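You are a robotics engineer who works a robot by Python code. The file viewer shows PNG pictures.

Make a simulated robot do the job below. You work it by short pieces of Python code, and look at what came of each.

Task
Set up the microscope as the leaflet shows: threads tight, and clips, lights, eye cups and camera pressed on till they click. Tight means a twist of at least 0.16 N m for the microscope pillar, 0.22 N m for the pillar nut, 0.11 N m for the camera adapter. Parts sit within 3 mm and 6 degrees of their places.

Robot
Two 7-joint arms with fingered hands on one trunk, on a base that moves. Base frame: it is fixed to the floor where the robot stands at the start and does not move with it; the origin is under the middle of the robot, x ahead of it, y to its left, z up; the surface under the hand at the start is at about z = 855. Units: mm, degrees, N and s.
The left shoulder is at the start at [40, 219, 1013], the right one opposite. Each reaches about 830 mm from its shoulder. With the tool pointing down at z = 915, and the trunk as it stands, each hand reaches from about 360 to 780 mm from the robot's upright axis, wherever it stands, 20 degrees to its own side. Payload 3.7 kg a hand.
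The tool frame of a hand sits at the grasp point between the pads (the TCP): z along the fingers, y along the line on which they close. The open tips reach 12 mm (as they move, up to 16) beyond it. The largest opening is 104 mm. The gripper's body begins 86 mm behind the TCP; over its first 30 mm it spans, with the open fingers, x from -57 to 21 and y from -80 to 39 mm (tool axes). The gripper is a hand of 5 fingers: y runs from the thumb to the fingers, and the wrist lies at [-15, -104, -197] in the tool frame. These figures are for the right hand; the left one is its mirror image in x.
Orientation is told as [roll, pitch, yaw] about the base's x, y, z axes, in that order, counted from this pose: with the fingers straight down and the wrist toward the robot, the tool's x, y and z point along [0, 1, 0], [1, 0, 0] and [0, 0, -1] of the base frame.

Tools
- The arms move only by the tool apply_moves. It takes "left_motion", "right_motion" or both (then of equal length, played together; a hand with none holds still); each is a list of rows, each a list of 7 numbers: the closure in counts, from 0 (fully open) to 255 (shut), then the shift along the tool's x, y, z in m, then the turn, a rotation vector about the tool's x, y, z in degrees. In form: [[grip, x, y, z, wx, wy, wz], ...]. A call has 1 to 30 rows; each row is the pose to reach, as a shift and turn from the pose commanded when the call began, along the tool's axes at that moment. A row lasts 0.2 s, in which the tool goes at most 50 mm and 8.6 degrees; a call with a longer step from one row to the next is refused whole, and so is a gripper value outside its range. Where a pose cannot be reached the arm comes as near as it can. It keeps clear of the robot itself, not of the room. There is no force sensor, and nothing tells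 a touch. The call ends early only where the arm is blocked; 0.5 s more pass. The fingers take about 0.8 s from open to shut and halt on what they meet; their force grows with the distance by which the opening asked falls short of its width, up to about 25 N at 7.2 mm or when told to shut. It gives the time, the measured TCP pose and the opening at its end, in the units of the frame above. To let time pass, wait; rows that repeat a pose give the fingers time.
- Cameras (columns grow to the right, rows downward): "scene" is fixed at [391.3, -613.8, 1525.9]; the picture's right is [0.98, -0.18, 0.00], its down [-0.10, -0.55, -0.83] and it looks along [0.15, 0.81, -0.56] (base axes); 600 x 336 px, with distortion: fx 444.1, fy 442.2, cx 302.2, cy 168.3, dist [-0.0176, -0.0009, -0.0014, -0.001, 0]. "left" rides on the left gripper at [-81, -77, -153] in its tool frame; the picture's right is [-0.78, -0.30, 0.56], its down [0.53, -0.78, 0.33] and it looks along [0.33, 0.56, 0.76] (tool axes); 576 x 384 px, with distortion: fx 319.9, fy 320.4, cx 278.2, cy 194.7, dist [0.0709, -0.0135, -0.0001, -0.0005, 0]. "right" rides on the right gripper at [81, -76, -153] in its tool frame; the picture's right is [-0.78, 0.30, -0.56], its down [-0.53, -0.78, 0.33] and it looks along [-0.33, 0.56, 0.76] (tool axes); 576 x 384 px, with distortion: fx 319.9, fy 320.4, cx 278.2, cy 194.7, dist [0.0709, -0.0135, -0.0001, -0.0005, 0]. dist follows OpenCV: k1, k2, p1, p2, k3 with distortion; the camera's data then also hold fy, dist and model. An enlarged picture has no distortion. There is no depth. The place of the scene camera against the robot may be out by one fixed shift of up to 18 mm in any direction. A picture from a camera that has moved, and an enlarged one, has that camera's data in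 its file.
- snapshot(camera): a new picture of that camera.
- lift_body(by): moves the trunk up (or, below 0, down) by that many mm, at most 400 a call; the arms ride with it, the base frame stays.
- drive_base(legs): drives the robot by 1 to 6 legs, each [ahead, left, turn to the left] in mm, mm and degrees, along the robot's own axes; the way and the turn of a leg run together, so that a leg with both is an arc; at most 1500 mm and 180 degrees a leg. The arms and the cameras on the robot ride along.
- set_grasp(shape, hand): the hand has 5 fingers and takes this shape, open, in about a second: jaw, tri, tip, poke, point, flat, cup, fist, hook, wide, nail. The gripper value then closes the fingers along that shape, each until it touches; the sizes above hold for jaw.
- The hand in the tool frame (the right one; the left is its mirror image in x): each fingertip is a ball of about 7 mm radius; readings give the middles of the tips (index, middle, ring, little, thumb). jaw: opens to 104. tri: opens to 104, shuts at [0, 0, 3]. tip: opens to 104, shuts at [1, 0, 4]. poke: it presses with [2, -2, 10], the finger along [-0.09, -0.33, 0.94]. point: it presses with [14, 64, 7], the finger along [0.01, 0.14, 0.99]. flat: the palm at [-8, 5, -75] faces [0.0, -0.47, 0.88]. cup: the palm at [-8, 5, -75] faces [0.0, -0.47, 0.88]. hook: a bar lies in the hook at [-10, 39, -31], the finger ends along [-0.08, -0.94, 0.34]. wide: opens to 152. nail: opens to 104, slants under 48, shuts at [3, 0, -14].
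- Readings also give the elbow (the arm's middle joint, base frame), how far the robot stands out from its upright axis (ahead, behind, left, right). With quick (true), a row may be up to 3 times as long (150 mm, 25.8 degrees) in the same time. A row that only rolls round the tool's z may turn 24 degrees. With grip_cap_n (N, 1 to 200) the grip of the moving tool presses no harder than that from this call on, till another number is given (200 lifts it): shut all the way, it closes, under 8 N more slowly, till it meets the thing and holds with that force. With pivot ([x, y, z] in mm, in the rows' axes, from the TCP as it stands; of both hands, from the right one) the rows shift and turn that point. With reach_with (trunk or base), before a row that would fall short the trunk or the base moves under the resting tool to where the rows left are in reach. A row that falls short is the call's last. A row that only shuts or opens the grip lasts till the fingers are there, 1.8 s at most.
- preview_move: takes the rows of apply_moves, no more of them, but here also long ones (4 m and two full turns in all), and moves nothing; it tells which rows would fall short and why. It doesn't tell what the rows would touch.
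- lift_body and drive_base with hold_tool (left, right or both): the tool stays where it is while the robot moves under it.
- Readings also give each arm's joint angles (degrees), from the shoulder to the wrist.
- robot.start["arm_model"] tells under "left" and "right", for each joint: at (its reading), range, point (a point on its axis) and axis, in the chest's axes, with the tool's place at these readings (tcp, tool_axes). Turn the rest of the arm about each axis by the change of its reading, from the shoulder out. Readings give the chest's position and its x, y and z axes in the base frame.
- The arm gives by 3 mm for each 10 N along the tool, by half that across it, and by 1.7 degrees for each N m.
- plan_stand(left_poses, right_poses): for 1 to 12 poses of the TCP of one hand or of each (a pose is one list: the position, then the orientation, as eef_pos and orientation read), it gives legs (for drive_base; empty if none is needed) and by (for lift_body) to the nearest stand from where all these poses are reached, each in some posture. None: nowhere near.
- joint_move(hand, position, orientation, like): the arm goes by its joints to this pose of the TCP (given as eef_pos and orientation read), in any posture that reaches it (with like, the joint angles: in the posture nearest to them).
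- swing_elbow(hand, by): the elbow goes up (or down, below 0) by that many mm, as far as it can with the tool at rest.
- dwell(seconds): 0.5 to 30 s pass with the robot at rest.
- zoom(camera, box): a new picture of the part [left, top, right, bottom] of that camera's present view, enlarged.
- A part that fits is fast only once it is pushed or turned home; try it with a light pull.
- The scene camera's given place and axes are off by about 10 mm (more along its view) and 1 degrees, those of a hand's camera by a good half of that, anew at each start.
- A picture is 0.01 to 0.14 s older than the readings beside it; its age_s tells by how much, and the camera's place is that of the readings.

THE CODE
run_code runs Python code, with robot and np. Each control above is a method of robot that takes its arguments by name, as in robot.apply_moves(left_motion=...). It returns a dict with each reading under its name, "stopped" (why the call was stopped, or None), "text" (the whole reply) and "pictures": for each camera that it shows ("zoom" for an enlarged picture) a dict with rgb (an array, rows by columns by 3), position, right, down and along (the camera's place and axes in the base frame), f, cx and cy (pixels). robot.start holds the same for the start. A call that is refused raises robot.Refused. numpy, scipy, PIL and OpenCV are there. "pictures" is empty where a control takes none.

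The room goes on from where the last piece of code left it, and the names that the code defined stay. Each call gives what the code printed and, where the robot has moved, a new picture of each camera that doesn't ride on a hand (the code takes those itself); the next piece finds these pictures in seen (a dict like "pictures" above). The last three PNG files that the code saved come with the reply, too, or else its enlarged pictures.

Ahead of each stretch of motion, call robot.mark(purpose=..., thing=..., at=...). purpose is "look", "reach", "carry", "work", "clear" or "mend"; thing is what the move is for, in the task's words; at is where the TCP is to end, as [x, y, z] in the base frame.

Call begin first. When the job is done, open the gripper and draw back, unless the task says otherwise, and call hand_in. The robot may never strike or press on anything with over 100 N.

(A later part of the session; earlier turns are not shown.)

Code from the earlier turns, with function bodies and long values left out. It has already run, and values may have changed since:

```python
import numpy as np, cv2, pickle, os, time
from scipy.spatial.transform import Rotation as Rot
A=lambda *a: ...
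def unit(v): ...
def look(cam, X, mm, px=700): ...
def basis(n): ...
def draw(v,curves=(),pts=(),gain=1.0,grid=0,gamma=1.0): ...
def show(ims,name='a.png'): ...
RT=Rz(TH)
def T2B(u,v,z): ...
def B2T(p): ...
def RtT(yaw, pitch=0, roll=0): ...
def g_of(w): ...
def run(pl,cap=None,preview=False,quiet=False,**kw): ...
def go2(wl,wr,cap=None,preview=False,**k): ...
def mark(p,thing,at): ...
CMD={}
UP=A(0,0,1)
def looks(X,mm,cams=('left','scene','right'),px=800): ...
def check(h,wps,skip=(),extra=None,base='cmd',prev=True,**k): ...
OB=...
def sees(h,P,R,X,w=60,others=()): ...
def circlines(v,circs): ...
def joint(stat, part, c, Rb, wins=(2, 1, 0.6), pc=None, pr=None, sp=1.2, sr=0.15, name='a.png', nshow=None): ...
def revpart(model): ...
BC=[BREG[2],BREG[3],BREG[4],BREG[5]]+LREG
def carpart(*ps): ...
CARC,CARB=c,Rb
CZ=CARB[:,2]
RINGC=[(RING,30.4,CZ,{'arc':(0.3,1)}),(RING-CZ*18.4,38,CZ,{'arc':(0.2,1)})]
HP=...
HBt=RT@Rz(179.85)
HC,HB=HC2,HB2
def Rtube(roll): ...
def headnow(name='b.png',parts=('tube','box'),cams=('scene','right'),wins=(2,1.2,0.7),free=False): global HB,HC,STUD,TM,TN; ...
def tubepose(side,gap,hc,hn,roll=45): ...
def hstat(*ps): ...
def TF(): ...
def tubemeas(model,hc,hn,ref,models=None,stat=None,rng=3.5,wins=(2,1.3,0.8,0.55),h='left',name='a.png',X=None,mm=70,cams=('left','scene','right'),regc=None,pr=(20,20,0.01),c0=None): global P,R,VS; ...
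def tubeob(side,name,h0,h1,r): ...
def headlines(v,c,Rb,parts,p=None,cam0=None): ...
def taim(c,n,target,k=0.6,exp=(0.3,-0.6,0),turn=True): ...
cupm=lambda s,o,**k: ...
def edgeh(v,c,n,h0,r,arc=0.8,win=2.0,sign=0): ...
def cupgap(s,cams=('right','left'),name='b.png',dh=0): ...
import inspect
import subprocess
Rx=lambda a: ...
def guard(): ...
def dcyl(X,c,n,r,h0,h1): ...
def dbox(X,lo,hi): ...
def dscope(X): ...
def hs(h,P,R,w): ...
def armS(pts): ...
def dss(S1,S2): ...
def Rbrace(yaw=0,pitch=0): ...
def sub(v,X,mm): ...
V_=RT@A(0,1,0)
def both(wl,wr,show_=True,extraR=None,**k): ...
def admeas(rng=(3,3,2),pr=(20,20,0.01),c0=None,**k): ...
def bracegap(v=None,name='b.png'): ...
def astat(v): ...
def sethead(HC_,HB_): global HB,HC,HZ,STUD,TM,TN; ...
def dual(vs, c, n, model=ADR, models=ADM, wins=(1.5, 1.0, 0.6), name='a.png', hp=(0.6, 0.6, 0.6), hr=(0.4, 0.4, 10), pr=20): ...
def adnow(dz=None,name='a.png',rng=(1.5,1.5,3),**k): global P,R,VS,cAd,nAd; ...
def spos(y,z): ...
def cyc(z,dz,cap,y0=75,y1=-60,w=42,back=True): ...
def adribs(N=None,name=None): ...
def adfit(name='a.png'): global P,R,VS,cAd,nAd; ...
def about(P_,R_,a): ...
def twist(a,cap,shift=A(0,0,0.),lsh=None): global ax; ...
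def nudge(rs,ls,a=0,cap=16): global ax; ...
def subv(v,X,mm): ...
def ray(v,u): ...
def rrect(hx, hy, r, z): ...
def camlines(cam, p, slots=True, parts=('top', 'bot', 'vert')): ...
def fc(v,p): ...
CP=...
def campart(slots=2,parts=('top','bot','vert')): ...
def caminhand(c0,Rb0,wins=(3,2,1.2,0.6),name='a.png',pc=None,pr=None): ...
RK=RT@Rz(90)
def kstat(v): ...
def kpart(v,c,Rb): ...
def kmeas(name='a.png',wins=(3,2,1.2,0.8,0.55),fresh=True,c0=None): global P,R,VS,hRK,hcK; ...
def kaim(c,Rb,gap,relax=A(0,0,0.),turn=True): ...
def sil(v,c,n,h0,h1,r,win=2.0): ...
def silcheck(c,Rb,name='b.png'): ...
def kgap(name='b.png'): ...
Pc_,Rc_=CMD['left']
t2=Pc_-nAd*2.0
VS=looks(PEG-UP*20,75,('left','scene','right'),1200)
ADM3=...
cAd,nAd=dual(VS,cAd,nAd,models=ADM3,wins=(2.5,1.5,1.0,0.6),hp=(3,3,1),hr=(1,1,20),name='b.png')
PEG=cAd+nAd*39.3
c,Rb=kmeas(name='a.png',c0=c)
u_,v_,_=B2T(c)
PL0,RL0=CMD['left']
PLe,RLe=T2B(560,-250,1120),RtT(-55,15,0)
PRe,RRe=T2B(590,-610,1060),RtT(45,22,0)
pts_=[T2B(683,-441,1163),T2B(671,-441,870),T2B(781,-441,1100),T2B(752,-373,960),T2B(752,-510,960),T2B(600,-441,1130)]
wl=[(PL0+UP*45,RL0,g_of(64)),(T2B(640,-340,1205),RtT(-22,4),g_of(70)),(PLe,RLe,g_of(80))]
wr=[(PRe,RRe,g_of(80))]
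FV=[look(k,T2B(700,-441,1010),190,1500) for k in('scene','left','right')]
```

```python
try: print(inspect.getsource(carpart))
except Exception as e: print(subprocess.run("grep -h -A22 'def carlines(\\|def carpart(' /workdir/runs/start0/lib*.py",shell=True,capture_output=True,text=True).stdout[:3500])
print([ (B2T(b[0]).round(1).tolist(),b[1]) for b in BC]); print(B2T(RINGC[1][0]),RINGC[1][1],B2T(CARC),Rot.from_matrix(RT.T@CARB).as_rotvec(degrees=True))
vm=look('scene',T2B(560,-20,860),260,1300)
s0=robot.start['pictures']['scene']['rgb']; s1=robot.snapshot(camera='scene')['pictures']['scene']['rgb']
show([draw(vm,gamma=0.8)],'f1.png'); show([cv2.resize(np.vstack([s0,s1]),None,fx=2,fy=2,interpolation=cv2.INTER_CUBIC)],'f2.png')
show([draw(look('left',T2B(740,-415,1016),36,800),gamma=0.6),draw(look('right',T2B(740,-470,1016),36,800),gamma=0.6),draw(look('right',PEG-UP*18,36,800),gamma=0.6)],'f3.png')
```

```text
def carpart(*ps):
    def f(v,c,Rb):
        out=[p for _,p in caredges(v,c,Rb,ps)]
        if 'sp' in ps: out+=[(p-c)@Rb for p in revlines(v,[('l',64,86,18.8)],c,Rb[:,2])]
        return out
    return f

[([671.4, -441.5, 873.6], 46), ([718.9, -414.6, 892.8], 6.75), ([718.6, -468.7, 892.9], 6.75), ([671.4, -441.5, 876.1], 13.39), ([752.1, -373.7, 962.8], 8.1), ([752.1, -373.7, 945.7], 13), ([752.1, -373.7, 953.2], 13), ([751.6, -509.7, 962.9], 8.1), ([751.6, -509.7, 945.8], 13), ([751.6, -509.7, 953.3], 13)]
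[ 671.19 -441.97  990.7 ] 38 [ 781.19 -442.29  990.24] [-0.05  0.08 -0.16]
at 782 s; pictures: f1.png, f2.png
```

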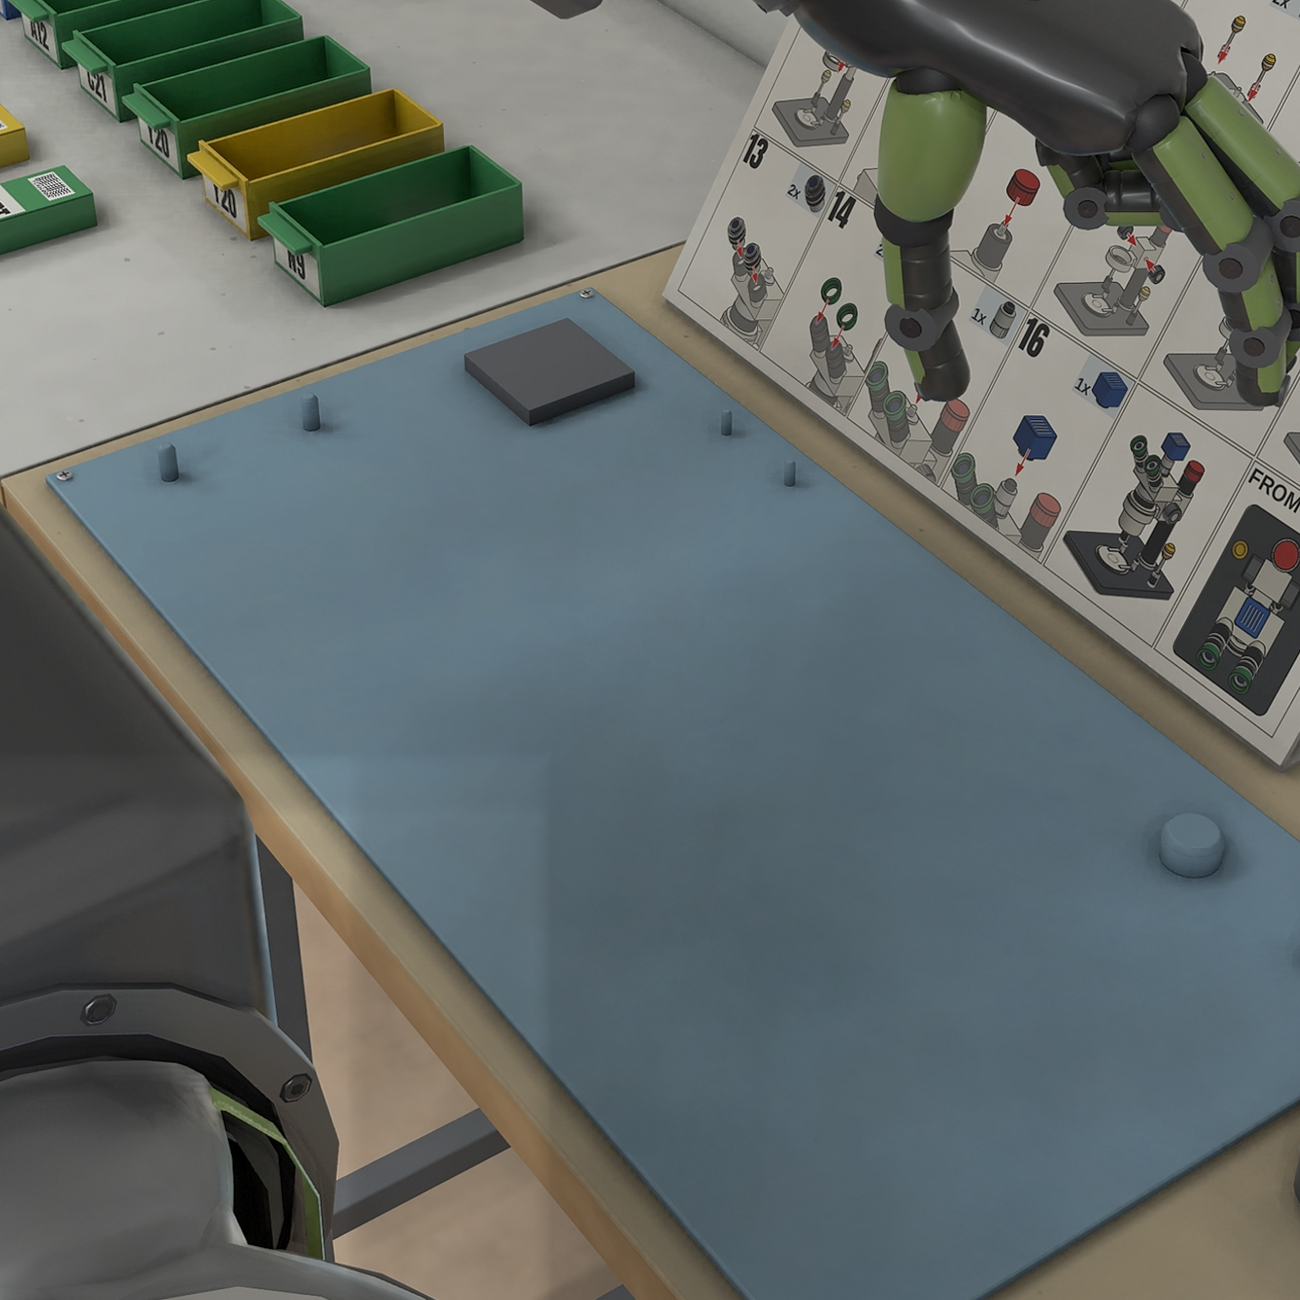

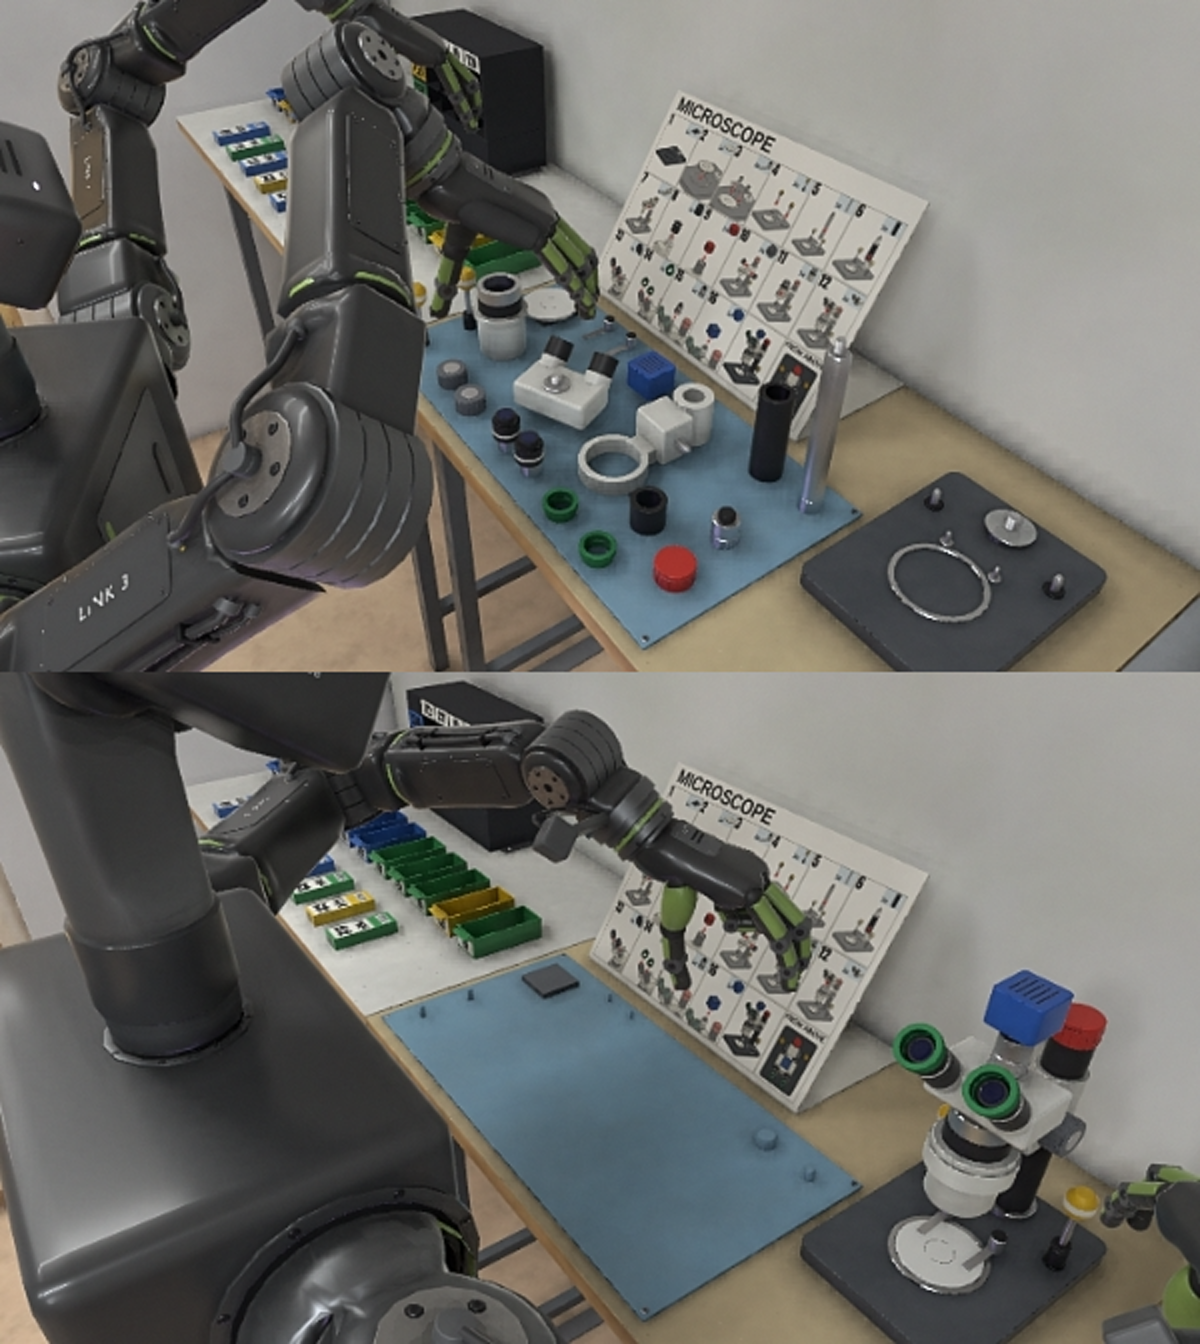

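View /workdir/runs/start0/f3.png

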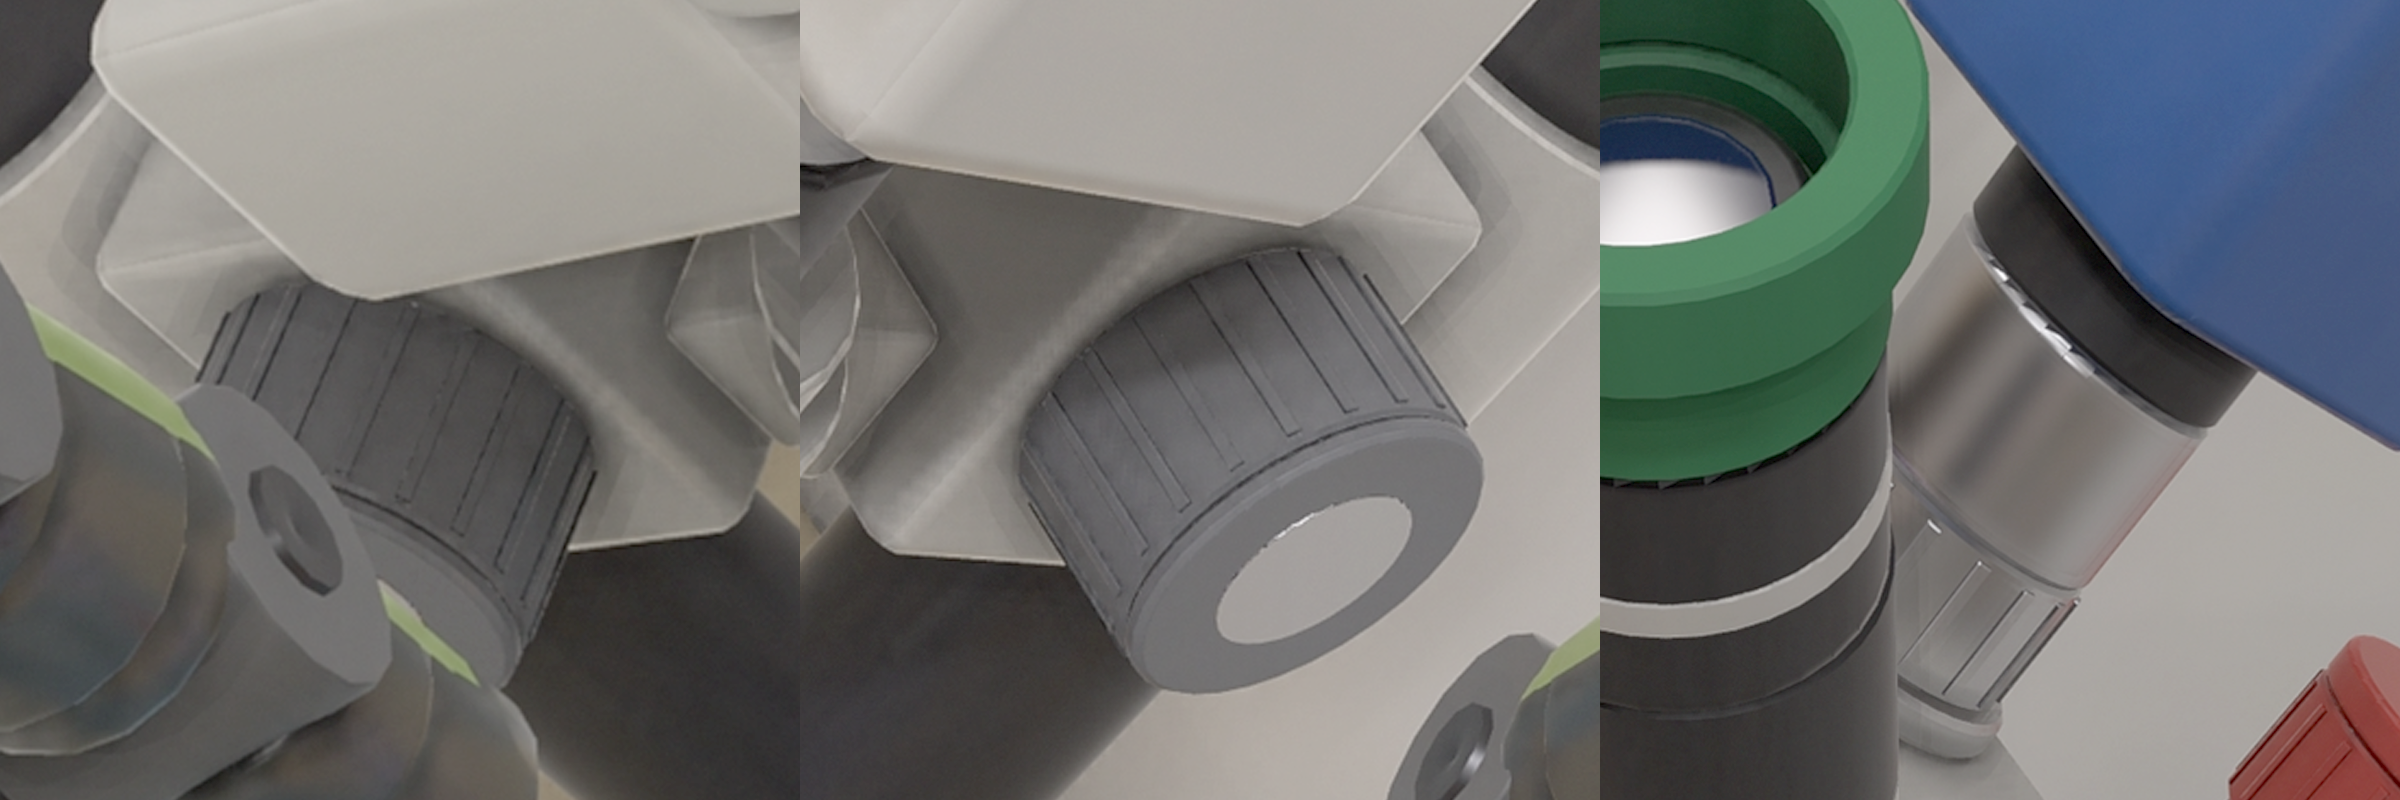

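```python
def bstat(v):
    L={'left':[BC[0][:3]+({'arc':(-0.2,1)},),BC[1],BC[3],BC[4]],'right':[BC[0][:3]+({'arc':(-0.2,1)},),BC[2],BC[3],BC[7]],'scene':[]}[v.cam]
    return circlines(v,L)
BV=[look(k,T2B(700,-441,900),100,1200) for k in('left','right')]; S_=[(v,bstat) for v in BV]
HV=looks(T2B(668,-441,1095),100,('left','scene','right'),1300)
o_=A(HP['px'],0,0); HP3=('box','baseL','baseR','disc')
s_,Hb_=joint(S_,[(v,lambda v,c,Rb:[p-o_ for p in headlines(v,c-Rb@o_,Rb,HP3)]) for v in HV],HC+HB@o_,HB,wins=(2,1.2,0.7),sp=2.0,name='f1.png')
print('head spigot',B2T(s_),'plate centre',B2T(BC[0][0]),'turn',Rot.from_matrix(RT.T@Hb_@HBt.T@RT).as_rotvec(degrees=True))
c_,Rb_=joint(S_,[(v,lambda v,c,Rb:camlines(Rb.T@(v.p0-c),CP,slots=2 if v.cam!='right' else 0)) for v in HV],c,Rb,wins=(2,1.2,0.7),sp=2.0,name=None)
print('camera',B2T(c_),Rot.from_matrix(RT.T@Rb_@RK.T@RT).as_rotvec(degrees=True))
RV=looks(T2B(680,-441,1000),60,('left','scene','right'),1100)
r0=RINGC[1][0]
c2,R2=joint(S_,[(v,revpart([('c',0,38,'near'),('l',3,14,38)])) for v in RV],r0+V_*1.0,np.array([*basis(CZ),unit(CZ)]).T,wins=(2,1.2,0.7),pr=(0.3,0.3,0.01),sp=2.0,name=None)
print('carrier ring',B2T(c2))
```

```text
lS 107/160 rS 101/126 lP 166/238 sP 189/281 rP 170/242 [('left', [0.57, -1.08, -0.64, -0.05, -0.11, 0.08]), ('right', [-0.77, -0.54, 0.07, 0.11, -0.16, 0.05])]
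head spigot [ 670.27 -440.48 1051.27] plate centre [ 671.43 -441.53  873.6 ] turn [0.08 0.5  0.71]
   lS 98/153 rS 116/127 lP 99/102 sP 231/232 rP 57/68 [('left', [0.08, -1.6, -0.31, -0.09, -0.05, 0.16]), ('right', [-0.94, -0.4, -0.69, 0.12, -0.11, 0.08])]
camera [ 682.44 -440.65 1130.46] [-0.05 -0.36 -0.5 ]
   lS 105/159 rS 114/127 lP 51/51 sP 50/52 rP 52/52 [('left', [0.59, -0.23, -0.49, 0.03, -0.11, 0.02]), ('right', [-0.95, -0.2, -0.63, 0.14, -0.1, 0.09])]
carrier ring [ 671.6  -440.38  989.51]
at 782 s; pictures: f1.png
```

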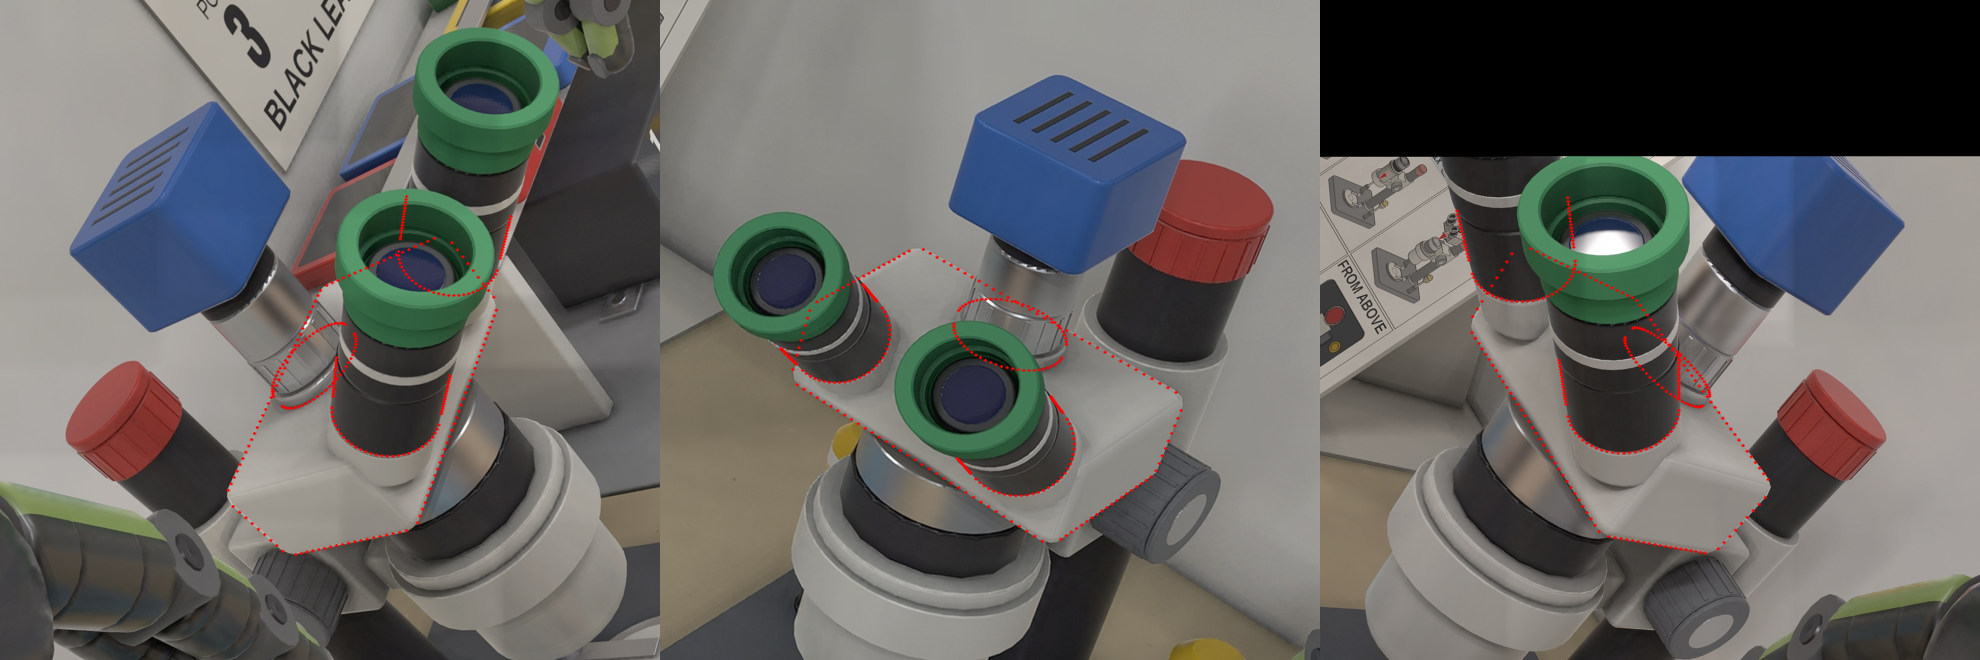

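Request:
hand_in()

```text
Handed in.
```

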